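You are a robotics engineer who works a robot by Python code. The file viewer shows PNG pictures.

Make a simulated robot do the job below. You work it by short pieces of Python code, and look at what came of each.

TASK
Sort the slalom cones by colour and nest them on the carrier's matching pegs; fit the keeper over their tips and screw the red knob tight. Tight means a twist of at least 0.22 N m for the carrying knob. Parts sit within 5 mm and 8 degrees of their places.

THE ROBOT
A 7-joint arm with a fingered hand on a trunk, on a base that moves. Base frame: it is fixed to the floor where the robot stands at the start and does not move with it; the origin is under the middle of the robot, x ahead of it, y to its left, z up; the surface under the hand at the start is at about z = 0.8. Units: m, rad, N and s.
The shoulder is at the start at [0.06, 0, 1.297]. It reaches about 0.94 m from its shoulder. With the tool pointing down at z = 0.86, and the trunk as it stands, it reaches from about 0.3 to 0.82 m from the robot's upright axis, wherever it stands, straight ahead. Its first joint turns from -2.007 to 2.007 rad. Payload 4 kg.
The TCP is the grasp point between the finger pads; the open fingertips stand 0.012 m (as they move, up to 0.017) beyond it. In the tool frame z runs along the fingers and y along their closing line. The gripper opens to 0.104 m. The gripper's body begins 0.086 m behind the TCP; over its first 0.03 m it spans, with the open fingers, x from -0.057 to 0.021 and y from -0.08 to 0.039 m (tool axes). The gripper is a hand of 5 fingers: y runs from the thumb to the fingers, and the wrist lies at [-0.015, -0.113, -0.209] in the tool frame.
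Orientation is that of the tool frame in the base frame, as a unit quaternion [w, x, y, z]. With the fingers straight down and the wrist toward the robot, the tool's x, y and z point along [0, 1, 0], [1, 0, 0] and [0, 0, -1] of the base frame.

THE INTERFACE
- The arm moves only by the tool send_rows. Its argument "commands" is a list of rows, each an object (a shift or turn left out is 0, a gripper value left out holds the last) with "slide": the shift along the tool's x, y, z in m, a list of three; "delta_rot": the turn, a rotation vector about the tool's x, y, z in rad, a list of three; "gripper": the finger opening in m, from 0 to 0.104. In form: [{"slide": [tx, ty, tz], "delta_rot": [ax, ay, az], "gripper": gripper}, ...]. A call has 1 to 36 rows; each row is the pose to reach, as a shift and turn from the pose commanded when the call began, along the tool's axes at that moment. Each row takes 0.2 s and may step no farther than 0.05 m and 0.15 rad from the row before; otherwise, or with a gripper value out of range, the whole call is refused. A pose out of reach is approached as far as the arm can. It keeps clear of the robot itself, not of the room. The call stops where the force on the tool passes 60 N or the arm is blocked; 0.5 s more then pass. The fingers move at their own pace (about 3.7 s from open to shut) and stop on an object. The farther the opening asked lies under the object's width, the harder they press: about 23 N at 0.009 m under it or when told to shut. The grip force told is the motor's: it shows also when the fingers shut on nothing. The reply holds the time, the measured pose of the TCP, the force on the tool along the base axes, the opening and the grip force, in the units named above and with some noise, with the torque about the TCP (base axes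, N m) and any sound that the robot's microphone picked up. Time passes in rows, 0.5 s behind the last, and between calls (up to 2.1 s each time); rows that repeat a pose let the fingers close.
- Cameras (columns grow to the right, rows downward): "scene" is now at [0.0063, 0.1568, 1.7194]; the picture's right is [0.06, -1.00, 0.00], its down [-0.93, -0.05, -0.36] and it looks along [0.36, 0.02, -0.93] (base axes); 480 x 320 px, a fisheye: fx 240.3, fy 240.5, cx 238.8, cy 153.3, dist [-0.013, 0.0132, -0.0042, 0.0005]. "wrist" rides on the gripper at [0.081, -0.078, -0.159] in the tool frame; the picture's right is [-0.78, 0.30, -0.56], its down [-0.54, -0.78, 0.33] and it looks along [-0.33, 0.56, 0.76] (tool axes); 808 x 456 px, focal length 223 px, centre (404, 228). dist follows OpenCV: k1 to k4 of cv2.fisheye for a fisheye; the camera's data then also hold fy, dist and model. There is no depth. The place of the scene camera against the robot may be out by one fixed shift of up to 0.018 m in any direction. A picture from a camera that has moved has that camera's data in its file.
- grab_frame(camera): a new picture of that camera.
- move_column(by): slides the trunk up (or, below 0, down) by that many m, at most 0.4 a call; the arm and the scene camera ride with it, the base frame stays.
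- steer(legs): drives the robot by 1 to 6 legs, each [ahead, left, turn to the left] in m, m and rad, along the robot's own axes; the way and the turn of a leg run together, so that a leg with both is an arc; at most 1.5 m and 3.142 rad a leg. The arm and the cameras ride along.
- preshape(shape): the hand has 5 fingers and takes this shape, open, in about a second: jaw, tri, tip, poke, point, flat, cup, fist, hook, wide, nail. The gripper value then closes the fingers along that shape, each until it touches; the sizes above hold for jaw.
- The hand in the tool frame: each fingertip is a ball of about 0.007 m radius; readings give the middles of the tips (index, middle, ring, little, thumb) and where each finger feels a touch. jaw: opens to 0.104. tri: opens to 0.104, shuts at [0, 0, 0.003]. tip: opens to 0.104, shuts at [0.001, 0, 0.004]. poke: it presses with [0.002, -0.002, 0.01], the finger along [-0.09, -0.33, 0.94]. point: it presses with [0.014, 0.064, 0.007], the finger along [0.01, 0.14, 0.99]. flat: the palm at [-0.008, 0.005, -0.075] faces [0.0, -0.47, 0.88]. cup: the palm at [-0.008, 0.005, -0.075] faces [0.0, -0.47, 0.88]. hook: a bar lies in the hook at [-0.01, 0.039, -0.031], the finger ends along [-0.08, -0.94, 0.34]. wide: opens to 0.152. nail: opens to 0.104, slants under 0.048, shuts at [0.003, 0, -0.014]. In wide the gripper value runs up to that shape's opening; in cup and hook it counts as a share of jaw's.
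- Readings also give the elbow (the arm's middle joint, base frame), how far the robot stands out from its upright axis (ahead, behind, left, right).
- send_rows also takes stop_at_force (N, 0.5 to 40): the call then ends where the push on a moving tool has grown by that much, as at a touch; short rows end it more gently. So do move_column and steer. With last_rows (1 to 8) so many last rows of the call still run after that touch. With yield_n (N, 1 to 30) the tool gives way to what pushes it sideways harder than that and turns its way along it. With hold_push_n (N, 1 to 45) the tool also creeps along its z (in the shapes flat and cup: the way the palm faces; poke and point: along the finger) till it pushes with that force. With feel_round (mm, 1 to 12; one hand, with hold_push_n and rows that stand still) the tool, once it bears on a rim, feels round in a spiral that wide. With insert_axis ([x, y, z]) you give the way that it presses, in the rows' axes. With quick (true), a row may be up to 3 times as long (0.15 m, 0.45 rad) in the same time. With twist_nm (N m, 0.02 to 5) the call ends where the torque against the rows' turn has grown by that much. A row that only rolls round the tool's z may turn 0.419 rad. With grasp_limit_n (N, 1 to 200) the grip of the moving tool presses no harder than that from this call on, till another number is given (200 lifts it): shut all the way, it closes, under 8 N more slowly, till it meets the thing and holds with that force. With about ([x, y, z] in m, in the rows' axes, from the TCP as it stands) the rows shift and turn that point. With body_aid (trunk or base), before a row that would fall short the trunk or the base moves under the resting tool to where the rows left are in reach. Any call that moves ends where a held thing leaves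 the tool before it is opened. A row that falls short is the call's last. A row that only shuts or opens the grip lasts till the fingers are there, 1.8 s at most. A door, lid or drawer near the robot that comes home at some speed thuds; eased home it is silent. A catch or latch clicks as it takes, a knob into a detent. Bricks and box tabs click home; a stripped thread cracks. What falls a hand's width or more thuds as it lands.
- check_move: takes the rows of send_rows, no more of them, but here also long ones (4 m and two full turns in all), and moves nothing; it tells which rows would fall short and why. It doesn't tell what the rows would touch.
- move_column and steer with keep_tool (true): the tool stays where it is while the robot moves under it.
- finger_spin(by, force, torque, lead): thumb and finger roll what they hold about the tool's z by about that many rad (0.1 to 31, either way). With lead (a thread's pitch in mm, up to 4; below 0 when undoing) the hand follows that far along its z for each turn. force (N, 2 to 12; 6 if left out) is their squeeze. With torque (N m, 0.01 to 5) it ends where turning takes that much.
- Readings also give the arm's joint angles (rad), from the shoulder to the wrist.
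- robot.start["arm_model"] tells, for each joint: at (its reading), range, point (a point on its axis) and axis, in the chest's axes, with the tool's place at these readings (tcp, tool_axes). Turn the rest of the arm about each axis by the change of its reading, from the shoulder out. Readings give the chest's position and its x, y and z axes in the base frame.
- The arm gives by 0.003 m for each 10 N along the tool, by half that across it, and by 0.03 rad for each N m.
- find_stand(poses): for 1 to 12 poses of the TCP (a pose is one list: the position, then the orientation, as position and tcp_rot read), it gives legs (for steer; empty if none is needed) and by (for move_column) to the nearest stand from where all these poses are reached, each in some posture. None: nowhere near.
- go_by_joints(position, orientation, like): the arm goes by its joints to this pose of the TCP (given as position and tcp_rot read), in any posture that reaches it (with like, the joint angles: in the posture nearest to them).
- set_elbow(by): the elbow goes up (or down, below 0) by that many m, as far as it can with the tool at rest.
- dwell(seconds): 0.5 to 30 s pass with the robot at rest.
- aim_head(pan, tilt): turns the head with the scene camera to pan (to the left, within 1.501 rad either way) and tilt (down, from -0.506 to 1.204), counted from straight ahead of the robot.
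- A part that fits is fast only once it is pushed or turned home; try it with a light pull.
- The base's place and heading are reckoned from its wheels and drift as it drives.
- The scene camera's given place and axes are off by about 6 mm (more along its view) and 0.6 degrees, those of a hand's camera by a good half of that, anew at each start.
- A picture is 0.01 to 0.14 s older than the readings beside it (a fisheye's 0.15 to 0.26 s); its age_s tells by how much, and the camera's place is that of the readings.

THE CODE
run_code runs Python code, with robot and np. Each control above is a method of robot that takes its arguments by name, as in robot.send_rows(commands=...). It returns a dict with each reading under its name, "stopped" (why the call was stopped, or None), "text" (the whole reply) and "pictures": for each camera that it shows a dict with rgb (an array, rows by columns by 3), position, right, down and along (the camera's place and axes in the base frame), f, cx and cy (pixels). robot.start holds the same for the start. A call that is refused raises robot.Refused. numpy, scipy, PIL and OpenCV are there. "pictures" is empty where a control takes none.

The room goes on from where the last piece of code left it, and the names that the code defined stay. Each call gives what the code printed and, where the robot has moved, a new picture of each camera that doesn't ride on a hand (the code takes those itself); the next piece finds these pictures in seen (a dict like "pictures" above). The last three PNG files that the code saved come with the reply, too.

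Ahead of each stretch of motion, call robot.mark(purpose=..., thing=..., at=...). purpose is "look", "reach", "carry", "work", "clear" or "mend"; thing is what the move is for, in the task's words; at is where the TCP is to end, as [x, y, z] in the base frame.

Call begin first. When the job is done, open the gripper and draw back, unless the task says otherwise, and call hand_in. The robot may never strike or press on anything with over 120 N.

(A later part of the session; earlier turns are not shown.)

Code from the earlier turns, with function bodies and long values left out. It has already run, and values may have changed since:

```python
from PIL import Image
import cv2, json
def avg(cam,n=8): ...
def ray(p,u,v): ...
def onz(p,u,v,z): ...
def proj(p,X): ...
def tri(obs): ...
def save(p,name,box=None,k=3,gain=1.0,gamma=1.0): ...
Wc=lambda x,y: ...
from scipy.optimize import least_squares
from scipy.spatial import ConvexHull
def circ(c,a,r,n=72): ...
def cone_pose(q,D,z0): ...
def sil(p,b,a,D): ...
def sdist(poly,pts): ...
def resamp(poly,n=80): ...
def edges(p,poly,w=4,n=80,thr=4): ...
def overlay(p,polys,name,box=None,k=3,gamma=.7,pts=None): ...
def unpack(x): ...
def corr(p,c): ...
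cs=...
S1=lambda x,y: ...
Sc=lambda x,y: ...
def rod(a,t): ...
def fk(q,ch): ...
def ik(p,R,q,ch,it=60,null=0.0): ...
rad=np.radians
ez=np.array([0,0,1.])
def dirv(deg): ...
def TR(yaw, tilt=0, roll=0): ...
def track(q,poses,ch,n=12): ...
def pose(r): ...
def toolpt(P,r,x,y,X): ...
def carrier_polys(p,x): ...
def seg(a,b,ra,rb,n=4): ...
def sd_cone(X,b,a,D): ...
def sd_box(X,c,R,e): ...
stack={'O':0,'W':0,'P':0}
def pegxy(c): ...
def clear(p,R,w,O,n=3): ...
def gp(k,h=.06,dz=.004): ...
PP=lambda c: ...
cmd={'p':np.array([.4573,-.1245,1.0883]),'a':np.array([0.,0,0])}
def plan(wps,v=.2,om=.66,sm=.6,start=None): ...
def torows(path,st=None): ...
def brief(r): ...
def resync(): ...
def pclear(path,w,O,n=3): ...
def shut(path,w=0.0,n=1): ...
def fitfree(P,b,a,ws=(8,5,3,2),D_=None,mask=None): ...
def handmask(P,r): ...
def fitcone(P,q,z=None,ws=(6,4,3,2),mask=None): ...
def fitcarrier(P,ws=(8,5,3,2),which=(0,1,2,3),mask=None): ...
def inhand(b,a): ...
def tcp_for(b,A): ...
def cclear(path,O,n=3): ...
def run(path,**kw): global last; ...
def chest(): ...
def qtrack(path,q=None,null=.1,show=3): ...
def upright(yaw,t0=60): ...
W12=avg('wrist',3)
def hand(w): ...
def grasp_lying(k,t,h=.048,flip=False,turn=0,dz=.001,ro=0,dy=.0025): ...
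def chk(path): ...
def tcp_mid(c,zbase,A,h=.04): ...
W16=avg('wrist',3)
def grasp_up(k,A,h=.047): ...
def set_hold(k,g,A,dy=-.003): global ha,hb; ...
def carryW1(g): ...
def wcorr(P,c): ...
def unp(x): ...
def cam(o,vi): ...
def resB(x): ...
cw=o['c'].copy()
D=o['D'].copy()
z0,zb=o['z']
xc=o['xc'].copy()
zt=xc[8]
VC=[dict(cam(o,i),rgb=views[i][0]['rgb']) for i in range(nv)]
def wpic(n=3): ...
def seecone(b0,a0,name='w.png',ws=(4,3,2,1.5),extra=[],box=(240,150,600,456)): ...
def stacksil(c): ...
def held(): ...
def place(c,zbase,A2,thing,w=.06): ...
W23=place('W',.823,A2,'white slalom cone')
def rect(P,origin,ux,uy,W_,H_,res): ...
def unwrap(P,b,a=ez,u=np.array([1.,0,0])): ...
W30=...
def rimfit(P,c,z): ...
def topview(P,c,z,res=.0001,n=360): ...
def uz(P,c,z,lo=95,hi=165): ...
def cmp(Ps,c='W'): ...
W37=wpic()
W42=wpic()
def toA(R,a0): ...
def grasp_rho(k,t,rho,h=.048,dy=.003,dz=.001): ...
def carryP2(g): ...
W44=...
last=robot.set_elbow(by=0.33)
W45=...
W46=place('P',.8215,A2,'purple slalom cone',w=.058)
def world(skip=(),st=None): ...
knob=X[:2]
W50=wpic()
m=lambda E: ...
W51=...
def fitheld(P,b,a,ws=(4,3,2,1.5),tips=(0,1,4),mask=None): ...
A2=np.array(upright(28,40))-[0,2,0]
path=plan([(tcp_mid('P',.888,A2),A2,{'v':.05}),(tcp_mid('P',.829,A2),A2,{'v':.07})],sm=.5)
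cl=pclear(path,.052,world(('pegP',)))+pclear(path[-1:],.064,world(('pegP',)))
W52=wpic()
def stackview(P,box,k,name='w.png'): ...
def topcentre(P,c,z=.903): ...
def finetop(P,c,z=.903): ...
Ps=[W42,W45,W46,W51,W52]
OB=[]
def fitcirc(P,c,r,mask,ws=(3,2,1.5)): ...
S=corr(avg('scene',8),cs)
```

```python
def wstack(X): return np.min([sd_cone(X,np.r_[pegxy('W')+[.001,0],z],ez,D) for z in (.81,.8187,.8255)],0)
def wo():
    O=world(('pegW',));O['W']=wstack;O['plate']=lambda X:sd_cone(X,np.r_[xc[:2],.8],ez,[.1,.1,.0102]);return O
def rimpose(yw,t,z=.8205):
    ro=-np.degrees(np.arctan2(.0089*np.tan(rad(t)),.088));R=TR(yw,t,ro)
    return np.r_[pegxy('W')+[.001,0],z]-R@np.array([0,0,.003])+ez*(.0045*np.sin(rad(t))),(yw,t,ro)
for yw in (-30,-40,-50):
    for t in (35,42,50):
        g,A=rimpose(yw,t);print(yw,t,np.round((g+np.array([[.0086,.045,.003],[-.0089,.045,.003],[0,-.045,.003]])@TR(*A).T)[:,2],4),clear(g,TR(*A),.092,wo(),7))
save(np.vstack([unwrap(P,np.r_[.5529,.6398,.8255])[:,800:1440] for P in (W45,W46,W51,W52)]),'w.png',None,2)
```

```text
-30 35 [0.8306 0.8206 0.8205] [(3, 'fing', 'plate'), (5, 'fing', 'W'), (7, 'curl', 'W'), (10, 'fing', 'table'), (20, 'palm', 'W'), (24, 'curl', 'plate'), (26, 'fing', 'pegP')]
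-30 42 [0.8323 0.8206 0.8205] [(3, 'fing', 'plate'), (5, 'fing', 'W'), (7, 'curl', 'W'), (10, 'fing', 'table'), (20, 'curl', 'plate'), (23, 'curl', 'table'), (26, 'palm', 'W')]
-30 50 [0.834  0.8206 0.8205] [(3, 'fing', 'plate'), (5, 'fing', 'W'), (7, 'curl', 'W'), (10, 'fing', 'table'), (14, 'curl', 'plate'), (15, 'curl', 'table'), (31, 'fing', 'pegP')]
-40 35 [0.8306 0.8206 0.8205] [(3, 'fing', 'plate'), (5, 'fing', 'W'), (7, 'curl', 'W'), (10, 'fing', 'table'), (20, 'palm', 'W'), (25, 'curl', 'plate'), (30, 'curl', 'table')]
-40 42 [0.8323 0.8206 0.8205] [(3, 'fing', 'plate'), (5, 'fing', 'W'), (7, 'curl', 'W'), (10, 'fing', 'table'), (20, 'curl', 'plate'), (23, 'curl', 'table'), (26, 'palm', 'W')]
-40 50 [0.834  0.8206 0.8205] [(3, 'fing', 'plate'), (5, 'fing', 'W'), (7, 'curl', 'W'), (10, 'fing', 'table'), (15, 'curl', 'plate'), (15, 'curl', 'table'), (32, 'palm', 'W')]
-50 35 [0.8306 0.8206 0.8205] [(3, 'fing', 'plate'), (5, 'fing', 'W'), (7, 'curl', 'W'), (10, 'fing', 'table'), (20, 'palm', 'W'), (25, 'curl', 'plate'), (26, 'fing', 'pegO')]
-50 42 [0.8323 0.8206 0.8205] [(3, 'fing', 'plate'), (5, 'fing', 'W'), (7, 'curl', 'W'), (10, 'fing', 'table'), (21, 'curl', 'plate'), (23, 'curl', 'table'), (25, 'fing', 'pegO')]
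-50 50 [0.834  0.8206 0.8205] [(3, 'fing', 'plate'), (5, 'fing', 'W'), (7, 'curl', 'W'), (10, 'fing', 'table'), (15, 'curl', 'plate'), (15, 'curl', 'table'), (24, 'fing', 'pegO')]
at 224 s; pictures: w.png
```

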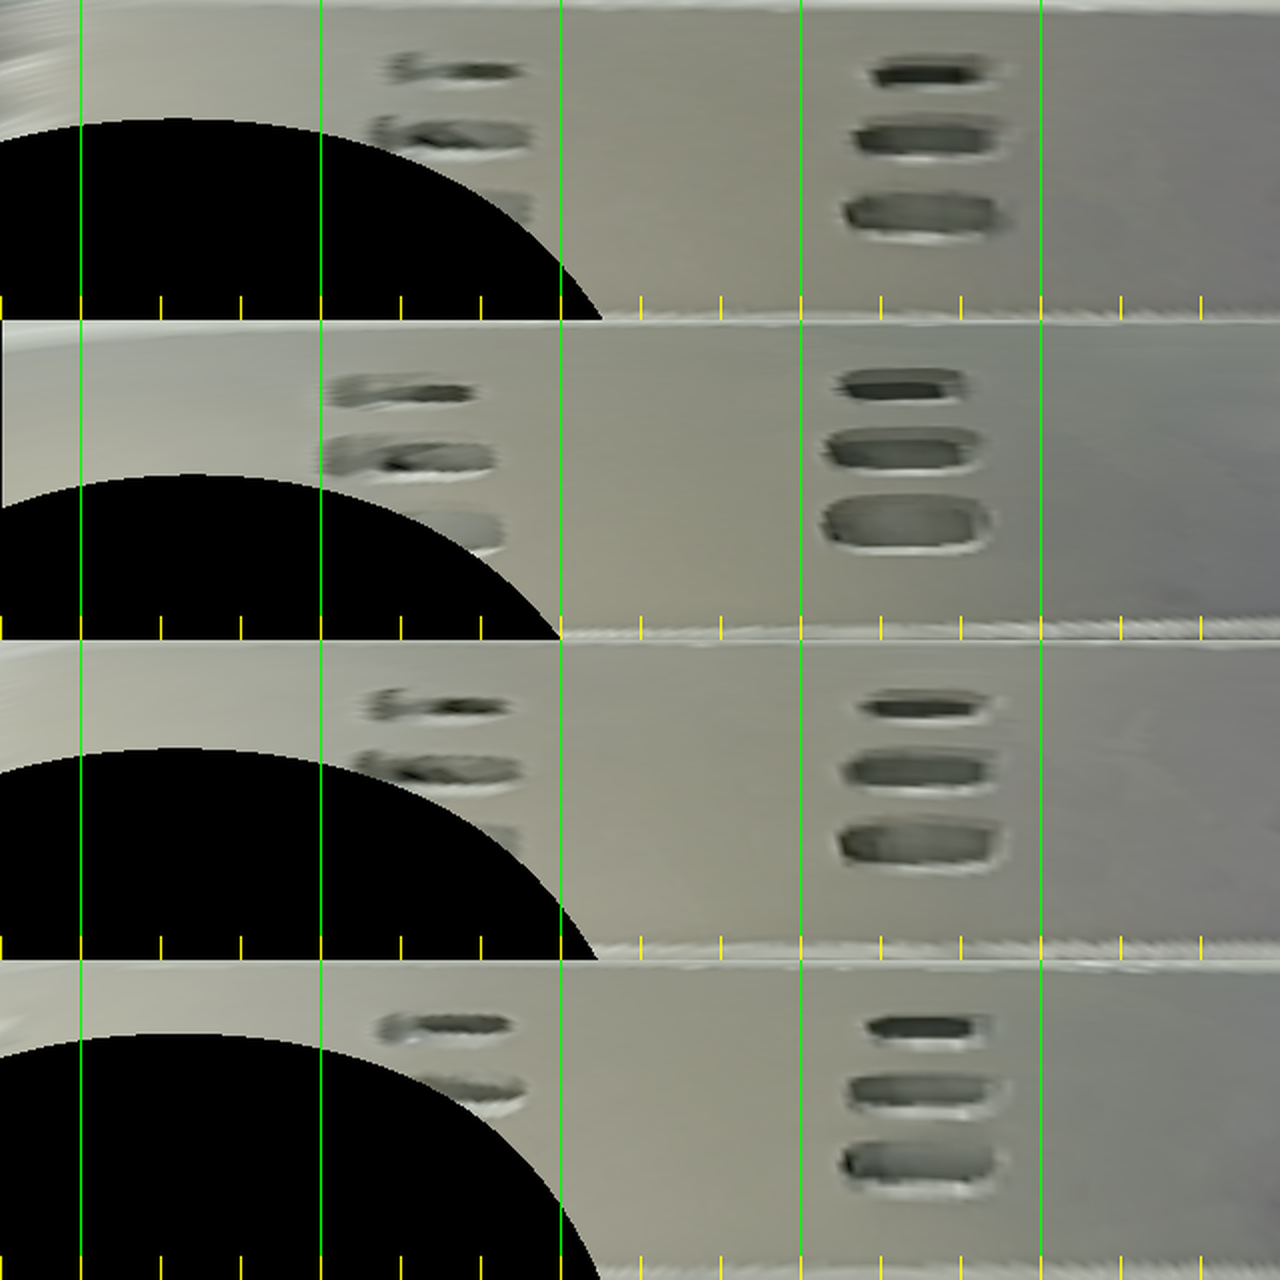

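```python
g,A=rimpose(-32,42,.8212);c0,a0=cmd['p'].copy(),cmd['a'].copy();out=dirv(-122)
path=plan([(c0+[.004,-.008,.075],a0,{'v':.12}),([.585,.60,.93],(-12,42,-5),{'g':.096}),(g+out*.02+[0,0,.05],A),(g,A,{'v':.06})])
cl=pclear(path[:5],.066,wo(),3)+pclear(path[5:],.096,wo(),5);print(len(path),cl)
if chk(path) and min(c[0] for c in cl)>=3:
    robot.mark(purpose='mend',thing='white slalom cones',at=g.tolist())
    run(path);p,R=pose(last);print(p+np.array(last['fingertips'])@R.T)
    W53=wpic()
    overlay(W53,[proj(W53,circ(np.r_[pegxy('W'),z],ez,D[0])) for z in (.81,.8187,.8255)]+[proj(W53,circ(np.r_[pegxy(c),.902],ez,.012)) for c in 'OWP'],'w.png',(220,130,520,400),5)
```

```text
19 [(6, 'fing', 'pegP', 0), (7, 'fing', 'post', 0), (3, 'fing', 'plate', 13), (7, 'curl', 'W', 13), (8, 'fing', 'W', 12), (27, 'fing', 'post', 0), (32, 'fing', 'pegP', 1)]
every row is in reach
t 228.6 stop None p [0.551  0.6387 0.8251] err mm [ 0.9 -0.  -1.3] deg [-0.1 -0.   0.1] F [-0.3, -0.2, 0.3] w 0.0943 ff 0.0 
 q [0.133, 1.637, 0.824, 1.962, 0.251, -1.468, 0.075] chest [0.073, 0.3745, 1.196]
  | joints allow a turn about the tool's z of: [1.571, -6.283]
[[0.6013 0.615  0.8319]
 [0.5941 0.6033 0.8204]
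 [0.5118 0.5985 0.8494]
 [0.5042 0.588  0.8458]
 [0.5065 0.6716 0.8193]]
at 229 s; pictures: scene, w.png
```

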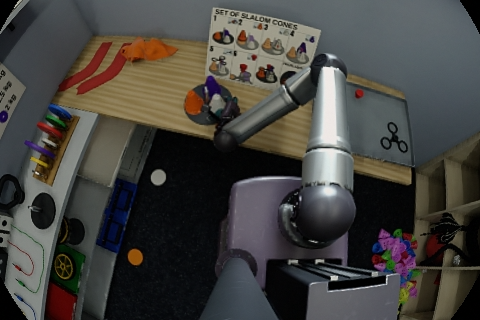

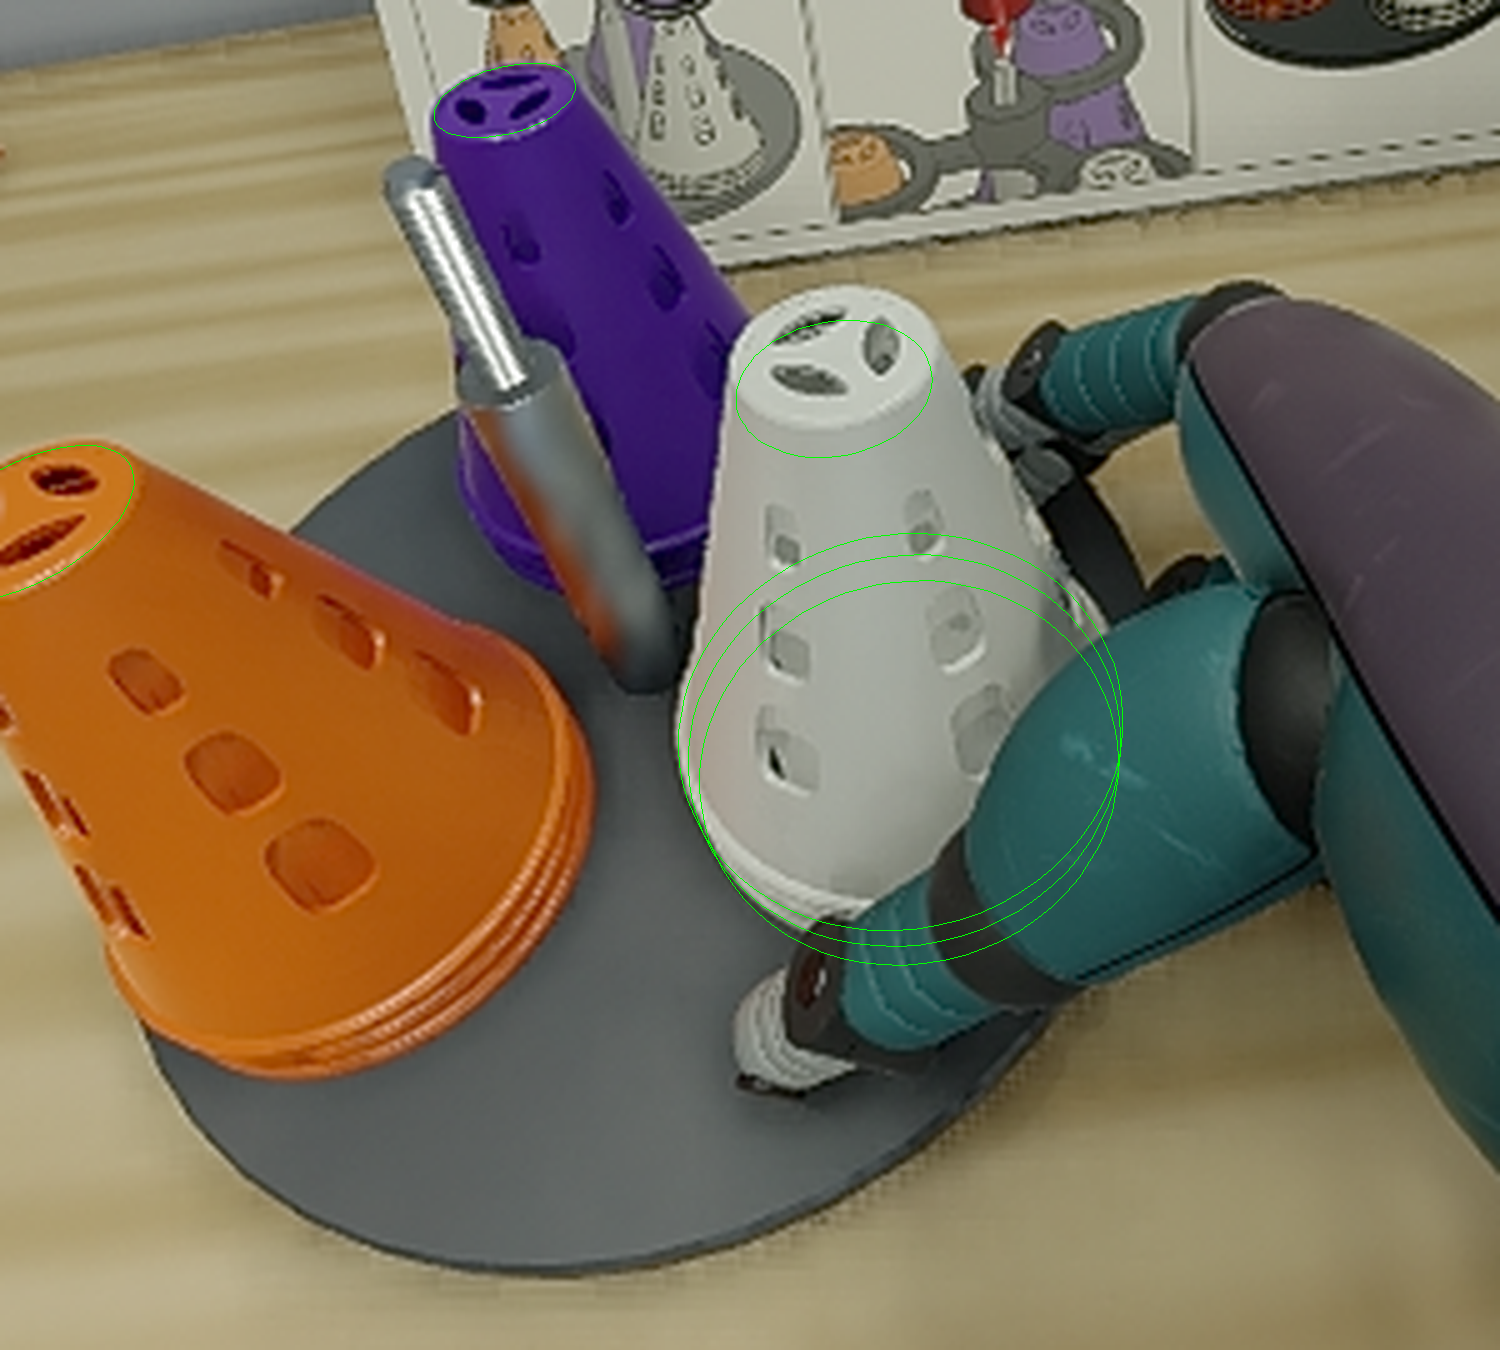

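```python
c0,a0=cmd['p'].copy(),cmd['a'].copy()
run([(c0+[0,0,.001],a0,None),(c0+[0,0,.001],a0,0.0),(c0+[0,0,.001],a0,0.0)],grasp_limit_n=3)
p,R=pose(last);print(p+np.array(last['fingertips'])[[0,1,4]]@R.T)
W54=wpic(2);c0=cmd['p'].copy()
run(plan([(c0+[0,0,.004],a0+[.5,0,0],{'t':.3}),(c0+[0,0,.004],a0+[9.5,0,0],{'t':.7}),(c0+[0,0,.001],a0+[9.5,0,0],{'t':.3})],sm=.3))
W55=wpic(2)
run(shut([],.092))
W56=wpic()
ims=[]
for P in (W54,W55,W56):
    overlay(P,[proj(P,circ(np.r_[pegxy(c),.902],ez,.012)) for c in 'OWP'],'w.png',(300,135,450,350),4);ims.append(np.asarray(Image.open('w.png')))
Image.fromarray(np.hstack(ims)).save('w.png')
for P in (W53,W54,W55,W56): print([topcentre(P,c)[1][1:3] for c in 'WP'])
```

```text
t 230.3 stop None p [0.5509 0.6385 0.8254] err mm [-0.1 -0.2 -0.7] deg [-0.1 -0.   0.1] F [0.2, 0.7, -0.1] w 0.0678 ff 2.9 
 q [0.133, 1.635, 0.824, 1.963, 0.251, -1.468, 0.075] chest [0.0731, 0.3744, 1.196]
  | mean force: [0.11, 0.09, -0.41]
  | touch: [[0.0075, 0.0349, 0.0031], [-0.0105, 0.0369, 0.0039], -, -, [-0.0002, -0.0374, 0.0042]]
  | joints allow a turn about the tool's z of: [1.571, -6.283]
[[0.5889 0.6239 0.8316]
 [0.5839 0.6103 0.8184]
 [0.5162 0.6661 0.8205]]
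t 232.2 stop None p [0.5515 0.6385 0.8277] err mm [0.6 0.  1.3] deg [-0.2  0.1 -0.2] F [0.0, 0.3, 0.7] w 0.0696 ff 3.6 
 q [0.18, 1.571, 0.764, 1.993, 0.148, -1.307, 0.049] chest [0.0731, 0.3743, 1.196]
  | touch: [[0.0074, 0.0351, 0.0038], [-0.0101, 0.0367, 0.0034], -, -, [-0.0005, -0.0383, 0.0035]]
  | joints allow a turn about the tool's z of: [2.094, -6.283]
t 233.5 stop None p [0.5516 0.6384 0.8279] err mm [ 0.1 -0.1  0.2] deg [-0.2  0.1 -0.2] F [-0.4, -0.4, 0.2] w 0.0921 ff 0.1 
 q [0.182, 1.571, 0.764, 1.993, 0.148, -1.307, 0.049] chest [0.0731, 0.3743, 1.196]
  | mean force: [-0.1, -0.03, -0.39]
  | joints allow a turn about the tool's z of: [2.094, -6.283]
[((105, 69), 15), ((36, 55), 105)]
[((100, 79), 15), ((38, 56), 108)]
[((110, 55), 24), ((22, 53), 105)]
[((60, 62), 24), ((21, 52), 108)]
at 234 s; pictures: scene, w.png
```

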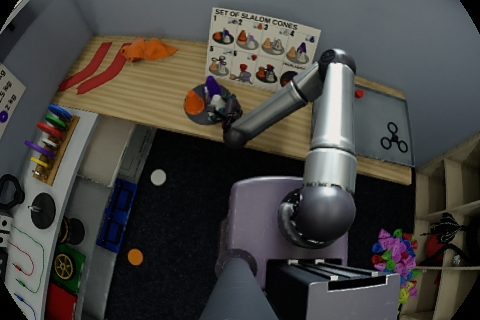

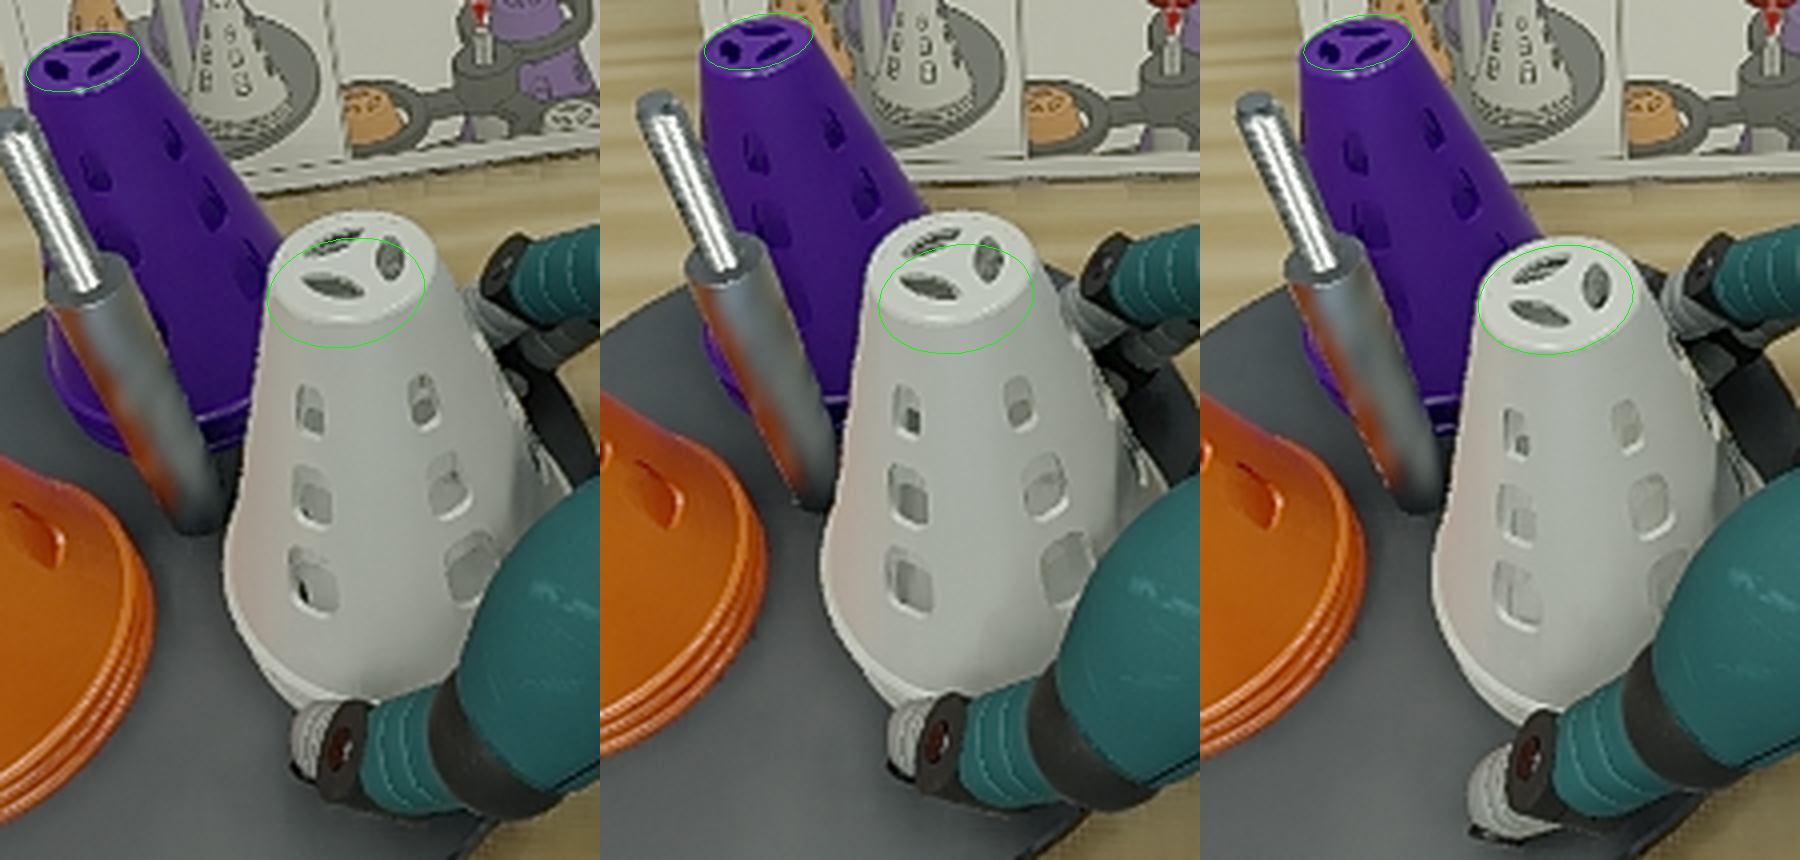

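```python
V9=VC[5]
X,e=tri([(V9,396.5/2,766/2),(VC[0],30+1222/4,60+877/4)]);print('hub top',X,e)
def plan_view(P,c,z,res=.00016,n=1200,gam=.5):
    o_=np.r_[c,z]-np.array([1,-1,0])*res*n/2;return np.ascontiguousarray(255*np.clip(rect(P,o_,np.array([1.,0,0]),np.array([0,-1.,0]),n,n,res)/255,0,1)**gam)
def ring(P,c,r):
    U=proj(P,circ(c,ez,r,90));return U[ConvexHull(U).vertices]
def kpolys(P,x,z=None):
    cx,cy,th,Rk,Ro,t=x;z=z0 if z is None else z
    return [sil(P,np.array([cx+Rk*np.cos(th+i*2*np.pi/3),cy+Rk*np.sin(th+i*2*np.pi/3),z]),ez,[Ro,Ro,t]) for i in range(3)]
xk=np.r_[X[:2],0,.056,.028,.004];Ps=[VC[0],VC[1],V9]
for w in (8,5,3,2):
    E=[[edges(P,Q,w,80) for Q in kpolys(P,xk)] for P in Ps]
    r=least_squares(lambda x:np.concatenate([sdist(Q,e) for P,Es in zip(Ps,E) for Q,e in zip(kpolys(P,x),Es) if len(e)]),xk,loss='cauchy',f_scale=.3*w,x_scale=.01);xk=r.x
print(xk,np.degrees(xk[2]))
overlay(V9,kpolys(V9,xk)+[ring(V9,X,.012),ring(V9,X,.0045),ring(V9,np.r_[xk[:2],z0+xk[5]],.012)],'w.png',(90,220,310,456),6,gamma=.45)
T,e=tri([(W52,220+547/5,170+534/5),(W53,220+409/5,130+175/5),(W30,60+941/3,100+502/3),(W46,250+327/5.5,190+584/5.5),(W37,180+1222/5,100+457/5)]);print('stud top',T,e)
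Sh,e=tri([(W52,220+628/5,170+659/5),(W53,220+506/5,130+373/5),(W30,60+865/3,100+538/3),(W46,250+487/5.5,190+687/5.5)]);print('shoulder',Sh,e)
save(W50,'s.png',(380,330,440,410),10,gamma=.5)
```

```text
hub top [ 0.5016 -0.1298  0.8251] [array([-0., -0.]), array([0., 0.])]
[ 0.5022 -0.1304 -0.079   0.0562  0.0288  0.0057] -4.525428719337545
stud top [0.5857 0.6831 0.9221] [array([-0.6,  1.4]), array([-1.1,  0.7]), array([ 1.4, -1.4]), array([0.4, 0.3]), array([0.8, 0.5])]
shoulder [0.5852 0.6825 0.8893] [array([-0.5,  1.5]), array([-0.1,  0.4]), array([ 1.8, -1.1]), array([-0.1,  0.1])]
at 234 s; pictures: w.png, s.png
```

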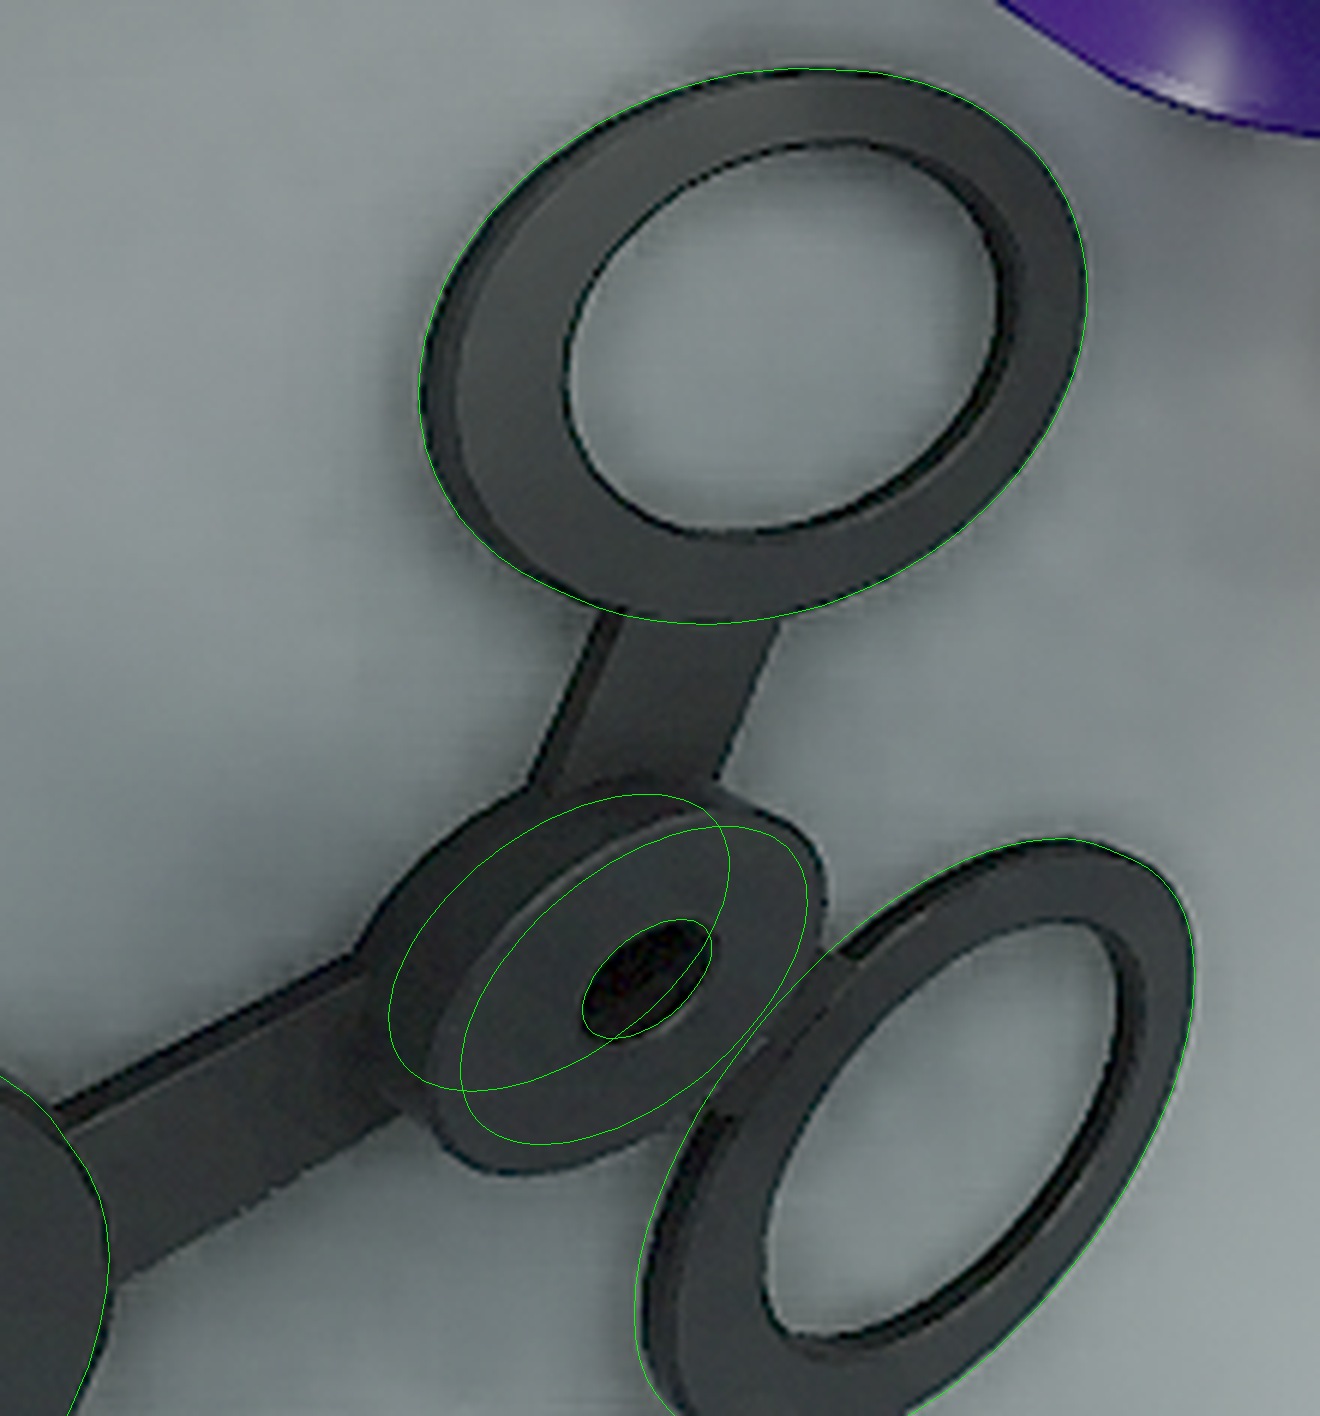

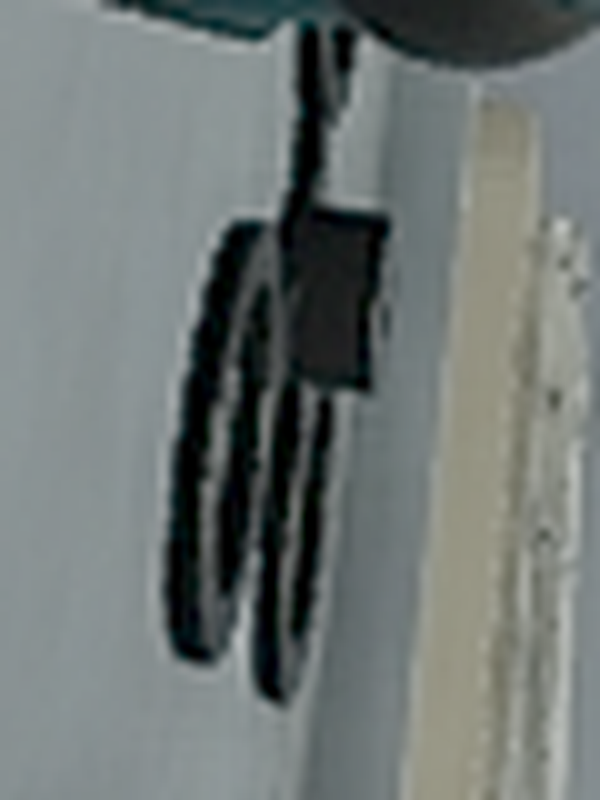

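```python
A=(-5,0,0);g=np.r_[xk[:2],.822]+TR(*A)[:,1]*.002
c0,a0=cmd['p'].copy(),cmd['a'].copy();out=dirv(a0[0]-90)
path=plan([(c0+out*.035+[0,0,.06],a0,{'v':.1}),([.52,.50,.93],(-19,32,-3),{'g':.092}),(g+[0,.04,.10],A,{'g':.052}),(g+[0,0,.035],A,{'v':.1})])
cl=pclear(path[:9],.092,wo(),4)+pclear(path[9:],.07,wo(),3);print(len(path),cl)
if chk(path+[(g,np.array(A),None)]) and min(c[0] for c in cl)>=3:
    robot.mark(purpose='reach',thing='keeper',at=g.tolist())
    run(path)
    W57=wpic();m=handmask(W57,last);y=xk[:3].copy()
    for w in (5,3,2):
        E=[edges(W57,Q,w,80) for Q in kpolys(W57,np.r_[y,xk[3:]])];E=[e[m(e)] for e in E]
        r=least_squares(lambda y:np.concatenate([sdist(Q,e) for Q,e in zip(kpolys(W57,np.r_[y,xk[3:]]),E) if len(e)]),y,loss='cauchy',f_scale=.3*w,x_scale=.01);y=r.x
    print(y,y-xk[:3],np.median(np.abs(r.fun)))
    overlay(W57,kpolys(W57,np.r_[y,xk[3:]])+[ring(W57,np.r_[y[:2],.8245],r_) for r_ in (.014,.0045)],'w.png',(250,170,510,400),5,gamma=.55)
```

```text
28 [(6, 'fing', 'W', 0), (8, 'fing', 'plate', 0), (30, 'curl', 'W', 2), (87, 'fing', 'table', 5), (44, 'fing', 'table', 18), (74, 'fing', 'rim', 18), (140, 'curl', 'table', 0)]
every row is in reach
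t 239.9 stop None p [ 0.5035 -0.1322  0.8569] err mm [-0.7 -1.6 -0.1] deg [ 0.2 -0.2 -0.1] F [0.0, -0.7, 0.6] w 0.0521 ff 0.1 
 q [1.595, 1.477, 0.984, 1.157, -0.679, 0.553, -0.845] chest [0.0716, 0.3717, 1.1976]
  | joints allow a turn about the tool's z of: [2.967, -1.047]
[ 0.5024 -0.1305 -0.0752] [ 0.0002 -0.0001  0.0038] 0.24651703944964112
at 240 s; pictures: scene, w.png
```

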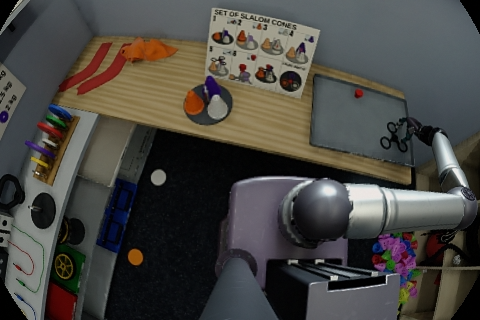

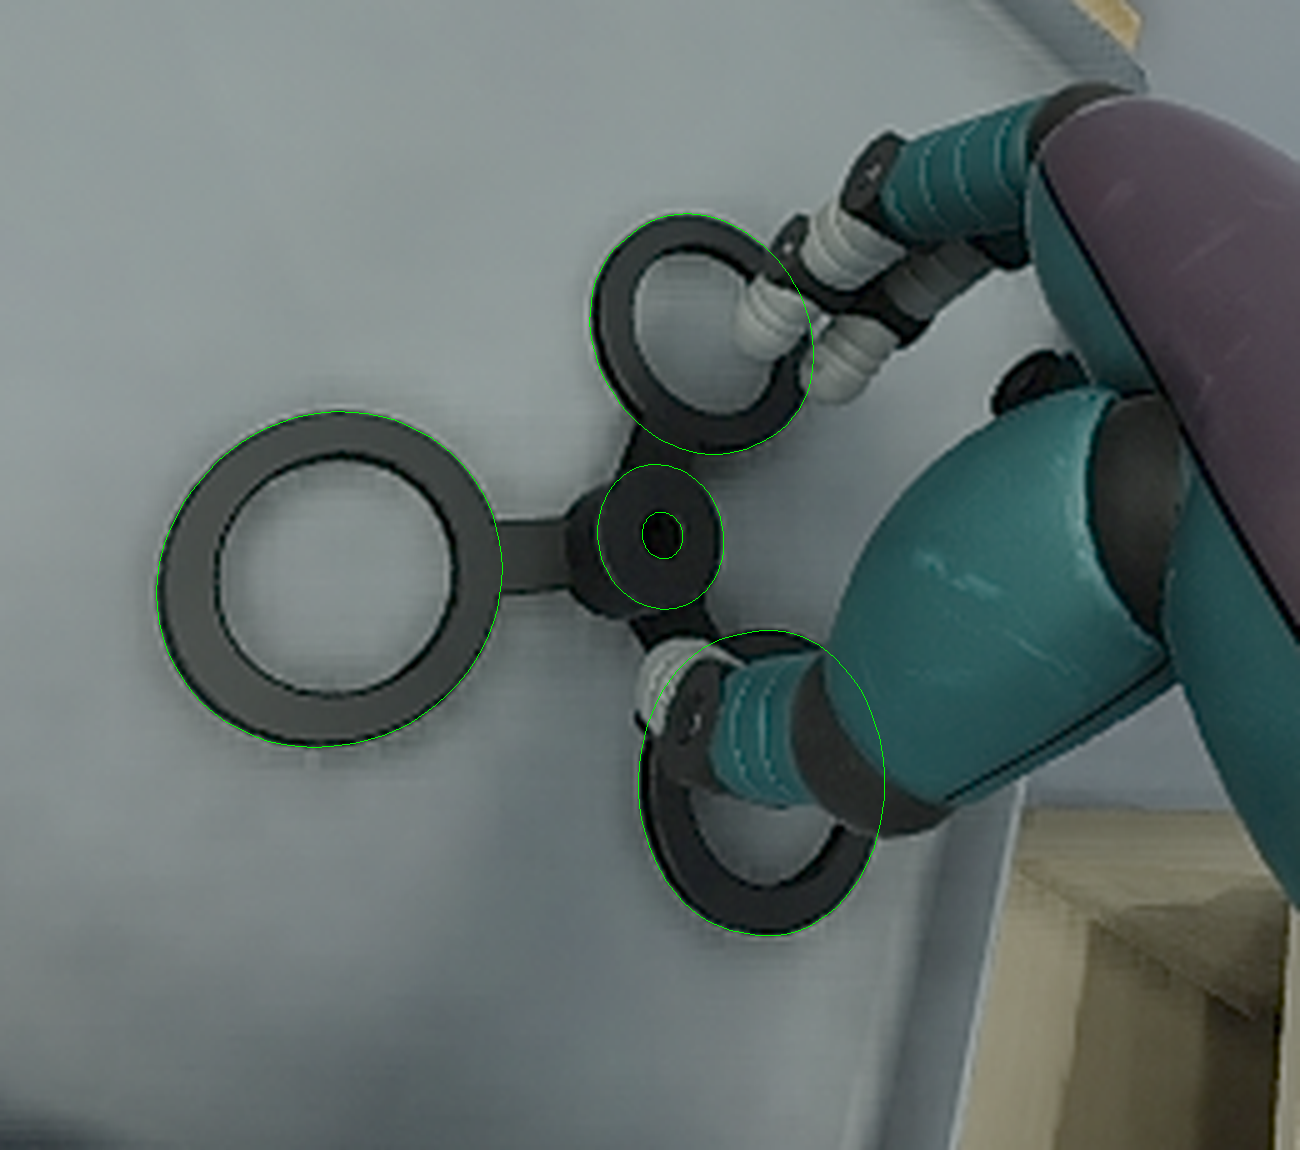

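```python
import inspect
print(cmd)
P=wpic(4)
save(P,'w.png',None,1)
print(last['text'])
print(g, xk, T, Sh, knob)
```

```text
{'p': array([ 0.5035, -0.1322,  0.8569]), 'a': array([-5.,  0.,  0.])}
time_s: 239.9
position: [0.5035, -0.1322, 0.8569]
tcp_rot: [0.0, 0.738, 0.675, 0.002]
force: [0.0, -0.7, 0.6]
wrist_torque: [-0.05, 0.01, -0.01]
width: 0.0521
finger_force: 0.1
shape: tri
fingertips: [[0.0088, 0.0324, 0.0041], [-0.0095, 0.0323, 0.0035], [-0.0252, -0.0071, -0.0549], [-0.0367, -0.0081, -0.0609], [0.0007, -0.0333, 0.0019]]
joint angles: [1.595, 1.477, 0.984, 1.157, -0.679, 0.553, -0.845]
elbow: [0.1252, 0.0259, 1.2308]
joints allow a turn about the tool's z of: [2.967, -1.047]
trunk travel left (down, up): [-0.778, 0.212]
robot x, y, heading: [0.0736, 0.3731, 0.005]
stands out: [0.496, 0.276, 0.276, 0.573]
chest position: [0.0716, 0.3717, 1.1976]
chest axes: [[1.0, 0.0061, -0.0006], [-0.0061, 1.0, 0.0015], [0.0006, -0.0015, 1.0]]
head pan, tilt: [0.058, 1.201]
[ 0.5042 -0.1306  0.822 ] [ 0.5022 -0.1304 -0.079   0.0562  0.0288  0.0057] [0.5857 0.6831 0.9221] [0.5852 0.6825 0.8893] [0.6998 0.03  ]
at 240 s; pictures: w.png
```

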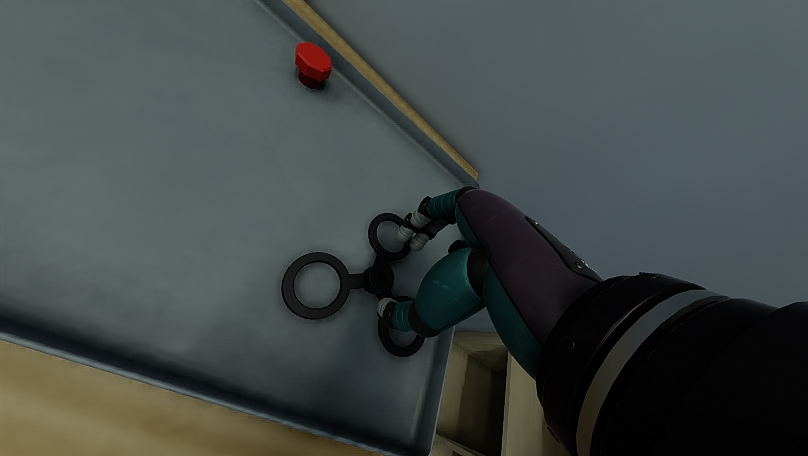

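```python
overlay(P,kpolys(P,xk),'o.png',(260,190,470,370),4)
print(y)
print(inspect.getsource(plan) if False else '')
A=np.array([-5.,0,0])
R=TR(*A)
g=np.array([0.5023,-0.1305,0.822])+0.002*R[:,1]
print(g)
path=plan([(g,A,{'v':0.06,'g':0.046})])
print(len(path), path[-1])
print(chk(path))
```

```text
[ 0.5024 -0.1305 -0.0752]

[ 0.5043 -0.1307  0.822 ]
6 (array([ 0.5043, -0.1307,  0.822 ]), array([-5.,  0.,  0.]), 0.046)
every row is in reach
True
at 240 s; pictures: scene, o.png
```

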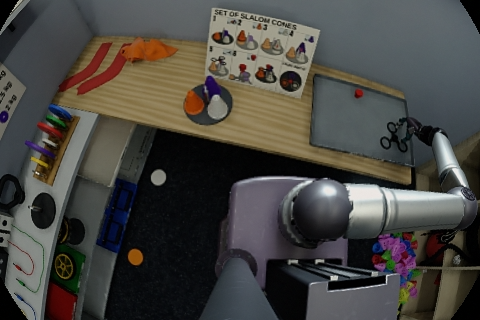

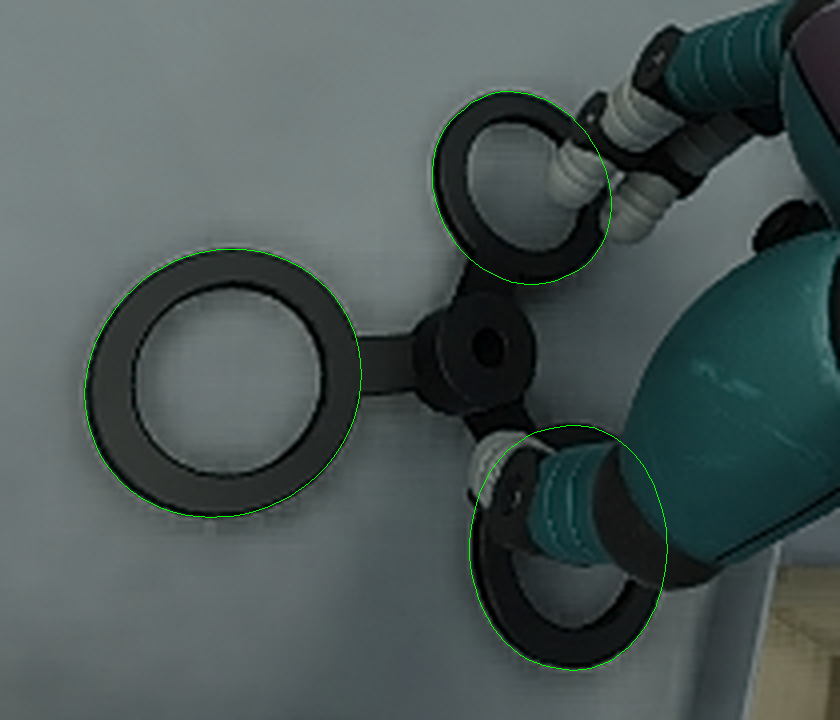

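```python
robot.mark(purpose='reach', thing='keeper', at=[float(v) for v in g])
path=shut(path,0.0,1)
print(len(path))
run(path, grasp_limit_n=6)
print(last['text'])
P=wpic(3)
overlay(P,kpolys(P,xk),'o.png',(270,150,510,370),4)
from PIL import Image
Image.fromarray(robot.start['pictures']['scene']['rgb']).resize((960,640)).save('s0.png')
```

```text
7
t 243.3 stop None p [ 0.5026 -0.1301  0.8222] err mm [-1.7  0.6  0.2] deg [ 0.2 -0.2 -0.1] F [0.2, -0.1, -0.7] w 0.0212 ff 4.1 
 q [1.59, 1.559, 0.99, 1.117, -0.723, 0.531, -0.866] chest [0.0718, 0.3729, 1.199]
  | touch: [[0.006, 0.0114, 0.004], [-0.0062, 0.012, 0.0042], -, -, [-0.0008, -0.0152, 0.0025]]
  | joints allow a turn about the tool's z of: [2.967, -0.873]
time_s: 243.3
position: [0.5026, -0.1301, 0.8222]
tcp_rot: [0.0, 0.738, 0.675, 0.002]
force: [0.2, -0.1, -0.7]
wrist_torque: [0.01, 0.03, -0.01]
width: 0.0212
finger_force: 4.1
shape: tri
fingertips: [[0.0087, 0.0163, 0.004], [-0.0092, 0.0175, 0.004], [-0.0245, -0.008, -0.0598], [-0.0363, -0.0076, -0.0658], [-0.0003, -0.021, 0.0029]]
touch: [[0.006, 0.0114, 0.004], [-0.0062, 0.012, 0.0042], -, -, [-0.0008, -0.0152, 0.0025]]
joint angles: [1.59, 1.559, 0.99, 1.117, -0.723, 0.531, -0.866]
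elbow: [0.1269, 0.0247, 1.2038]
joints allow a turn about the tool's z of: [2.967, -0.873]
trunk travel left (down, up): [-0.778, 0.212]
robot x, y, heading: [0.0736, 0.3731, 0.003]
stands out: [0.484, 0.276, 0.276, 0.572]
chest position: [0.0718, 0.3729, 1.199]
chest axes: [[1.0, 0.0061, -0.0006], [-0.0061, 1.0, 0.0015], [0.0006, -0.0015, 1.0]]
head pan, tilt: [0.058, 1.201]
at 243 s; pictures: scene, o.png, s0.png
```

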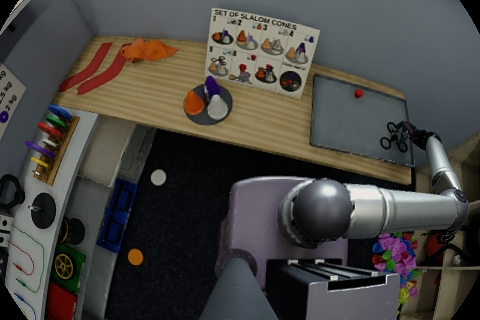

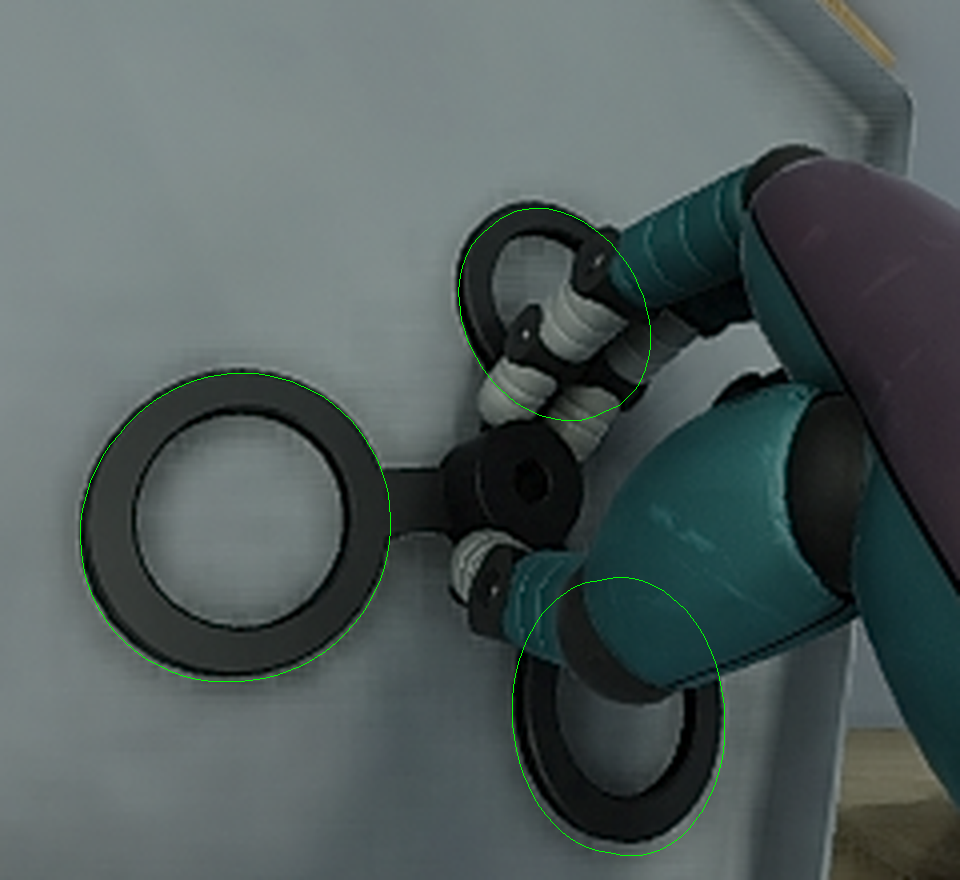

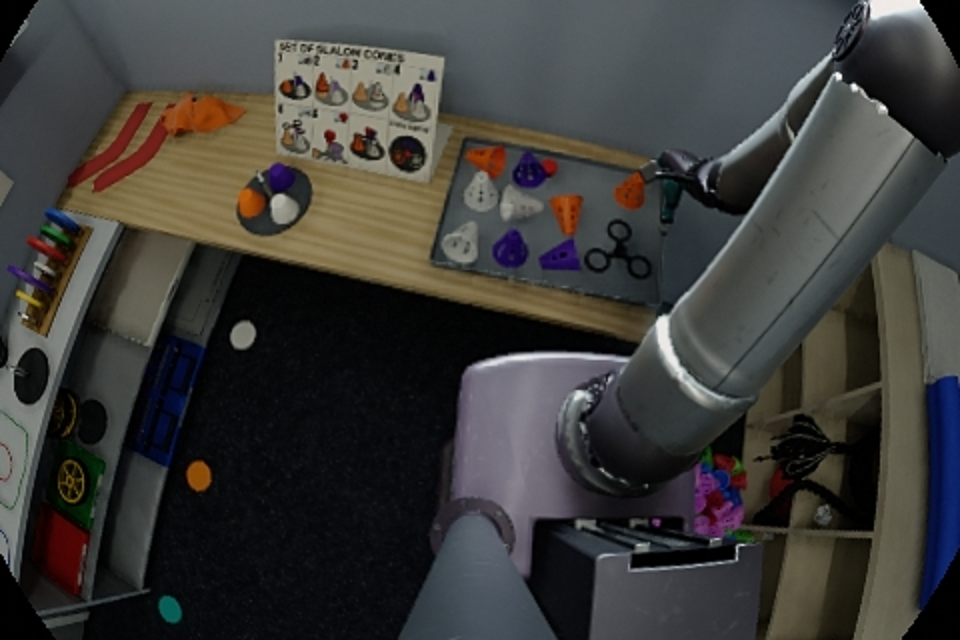

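```python
from scipy.optimize import least_squares
from scipy.spatial.transform import Rotation as Rot
Pg=P; lastg=last
pg,Rg=pose(last)
print(pg,Rg)
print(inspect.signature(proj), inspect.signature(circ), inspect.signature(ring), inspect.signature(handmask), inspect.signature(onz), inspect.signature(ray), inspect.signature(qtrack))
e=edges(P,kpolys(P,xk)[1],4,80); print(type(e), np.shape(e))
A2=np.array([-10.,0,0])
h=np.array([T[0],T[1],0.957])+0.0012*TR(*A2)[:,1]
path=plan([(cmd['p']+[0,0.002,0.04],A,{'v':0.1}),(np.array([0.52,-0.02,0.95]),A,{}),(np.array([0.57,0.50,0.975]),A2,{}),(h,A2,{'v':0.12})],v=0.2)
print(len(path))
for p in path[::3]: print(p)
print(qtrack(path))
print(pclear(path,0.02,world()))
print(chk(path))
```

```text
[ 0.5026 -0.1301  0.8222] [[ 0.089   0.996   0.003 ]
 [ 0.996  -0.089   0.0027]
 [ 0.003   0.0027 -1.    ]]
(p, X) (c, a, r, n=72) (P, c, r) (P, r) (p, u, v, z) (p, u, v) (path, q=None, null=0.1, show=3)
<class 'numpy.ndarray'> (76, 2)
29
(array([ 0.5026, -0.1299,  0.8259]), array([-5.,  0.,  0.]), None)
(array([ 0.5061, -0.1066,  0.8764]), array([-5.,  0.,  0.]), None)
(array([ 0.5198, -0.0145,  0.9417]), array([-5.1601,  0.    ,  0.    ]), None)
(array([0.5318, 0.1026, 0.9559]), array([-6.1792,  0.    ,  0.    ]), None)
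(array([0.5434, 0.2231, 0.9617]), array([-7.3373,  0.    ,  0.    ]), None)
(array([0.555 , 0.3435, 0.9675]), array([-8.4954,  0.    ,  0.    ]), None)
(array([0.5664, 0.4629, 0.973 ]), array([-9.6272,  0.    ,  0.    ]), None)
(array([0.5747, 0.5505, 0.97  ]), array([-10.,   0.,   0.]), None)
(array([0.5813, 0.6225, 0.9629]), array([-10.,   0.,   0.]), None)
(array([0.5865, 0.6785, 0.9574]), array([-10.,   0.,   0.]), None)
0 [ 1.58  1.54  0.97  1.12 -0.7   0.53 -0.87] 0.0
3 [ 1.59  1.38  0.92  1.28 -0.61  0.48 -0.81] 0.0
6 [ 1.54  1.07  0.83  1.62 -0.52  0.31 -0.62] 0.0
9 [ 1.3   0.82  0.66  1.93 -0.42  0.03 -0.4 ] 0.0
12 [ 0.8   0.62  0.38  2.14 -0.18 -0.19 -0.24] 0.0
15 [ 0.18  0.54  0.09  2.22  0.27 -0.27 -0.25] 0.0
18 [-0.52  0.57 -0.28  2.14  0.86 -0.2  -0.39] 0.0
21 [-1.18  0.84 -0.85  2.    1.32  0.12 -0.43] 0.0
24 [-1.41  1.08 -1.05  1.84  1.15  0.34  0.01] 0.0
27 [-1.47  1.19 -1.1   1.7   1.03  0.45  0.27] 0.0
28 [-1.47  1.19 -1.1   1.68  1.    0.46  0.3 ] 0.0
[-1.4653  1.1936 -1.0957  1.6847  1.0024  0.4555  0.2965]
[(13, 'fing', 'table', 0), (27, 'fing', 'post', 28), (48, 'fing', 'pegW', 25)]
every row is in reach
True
at 243 s; pictures: scene
```

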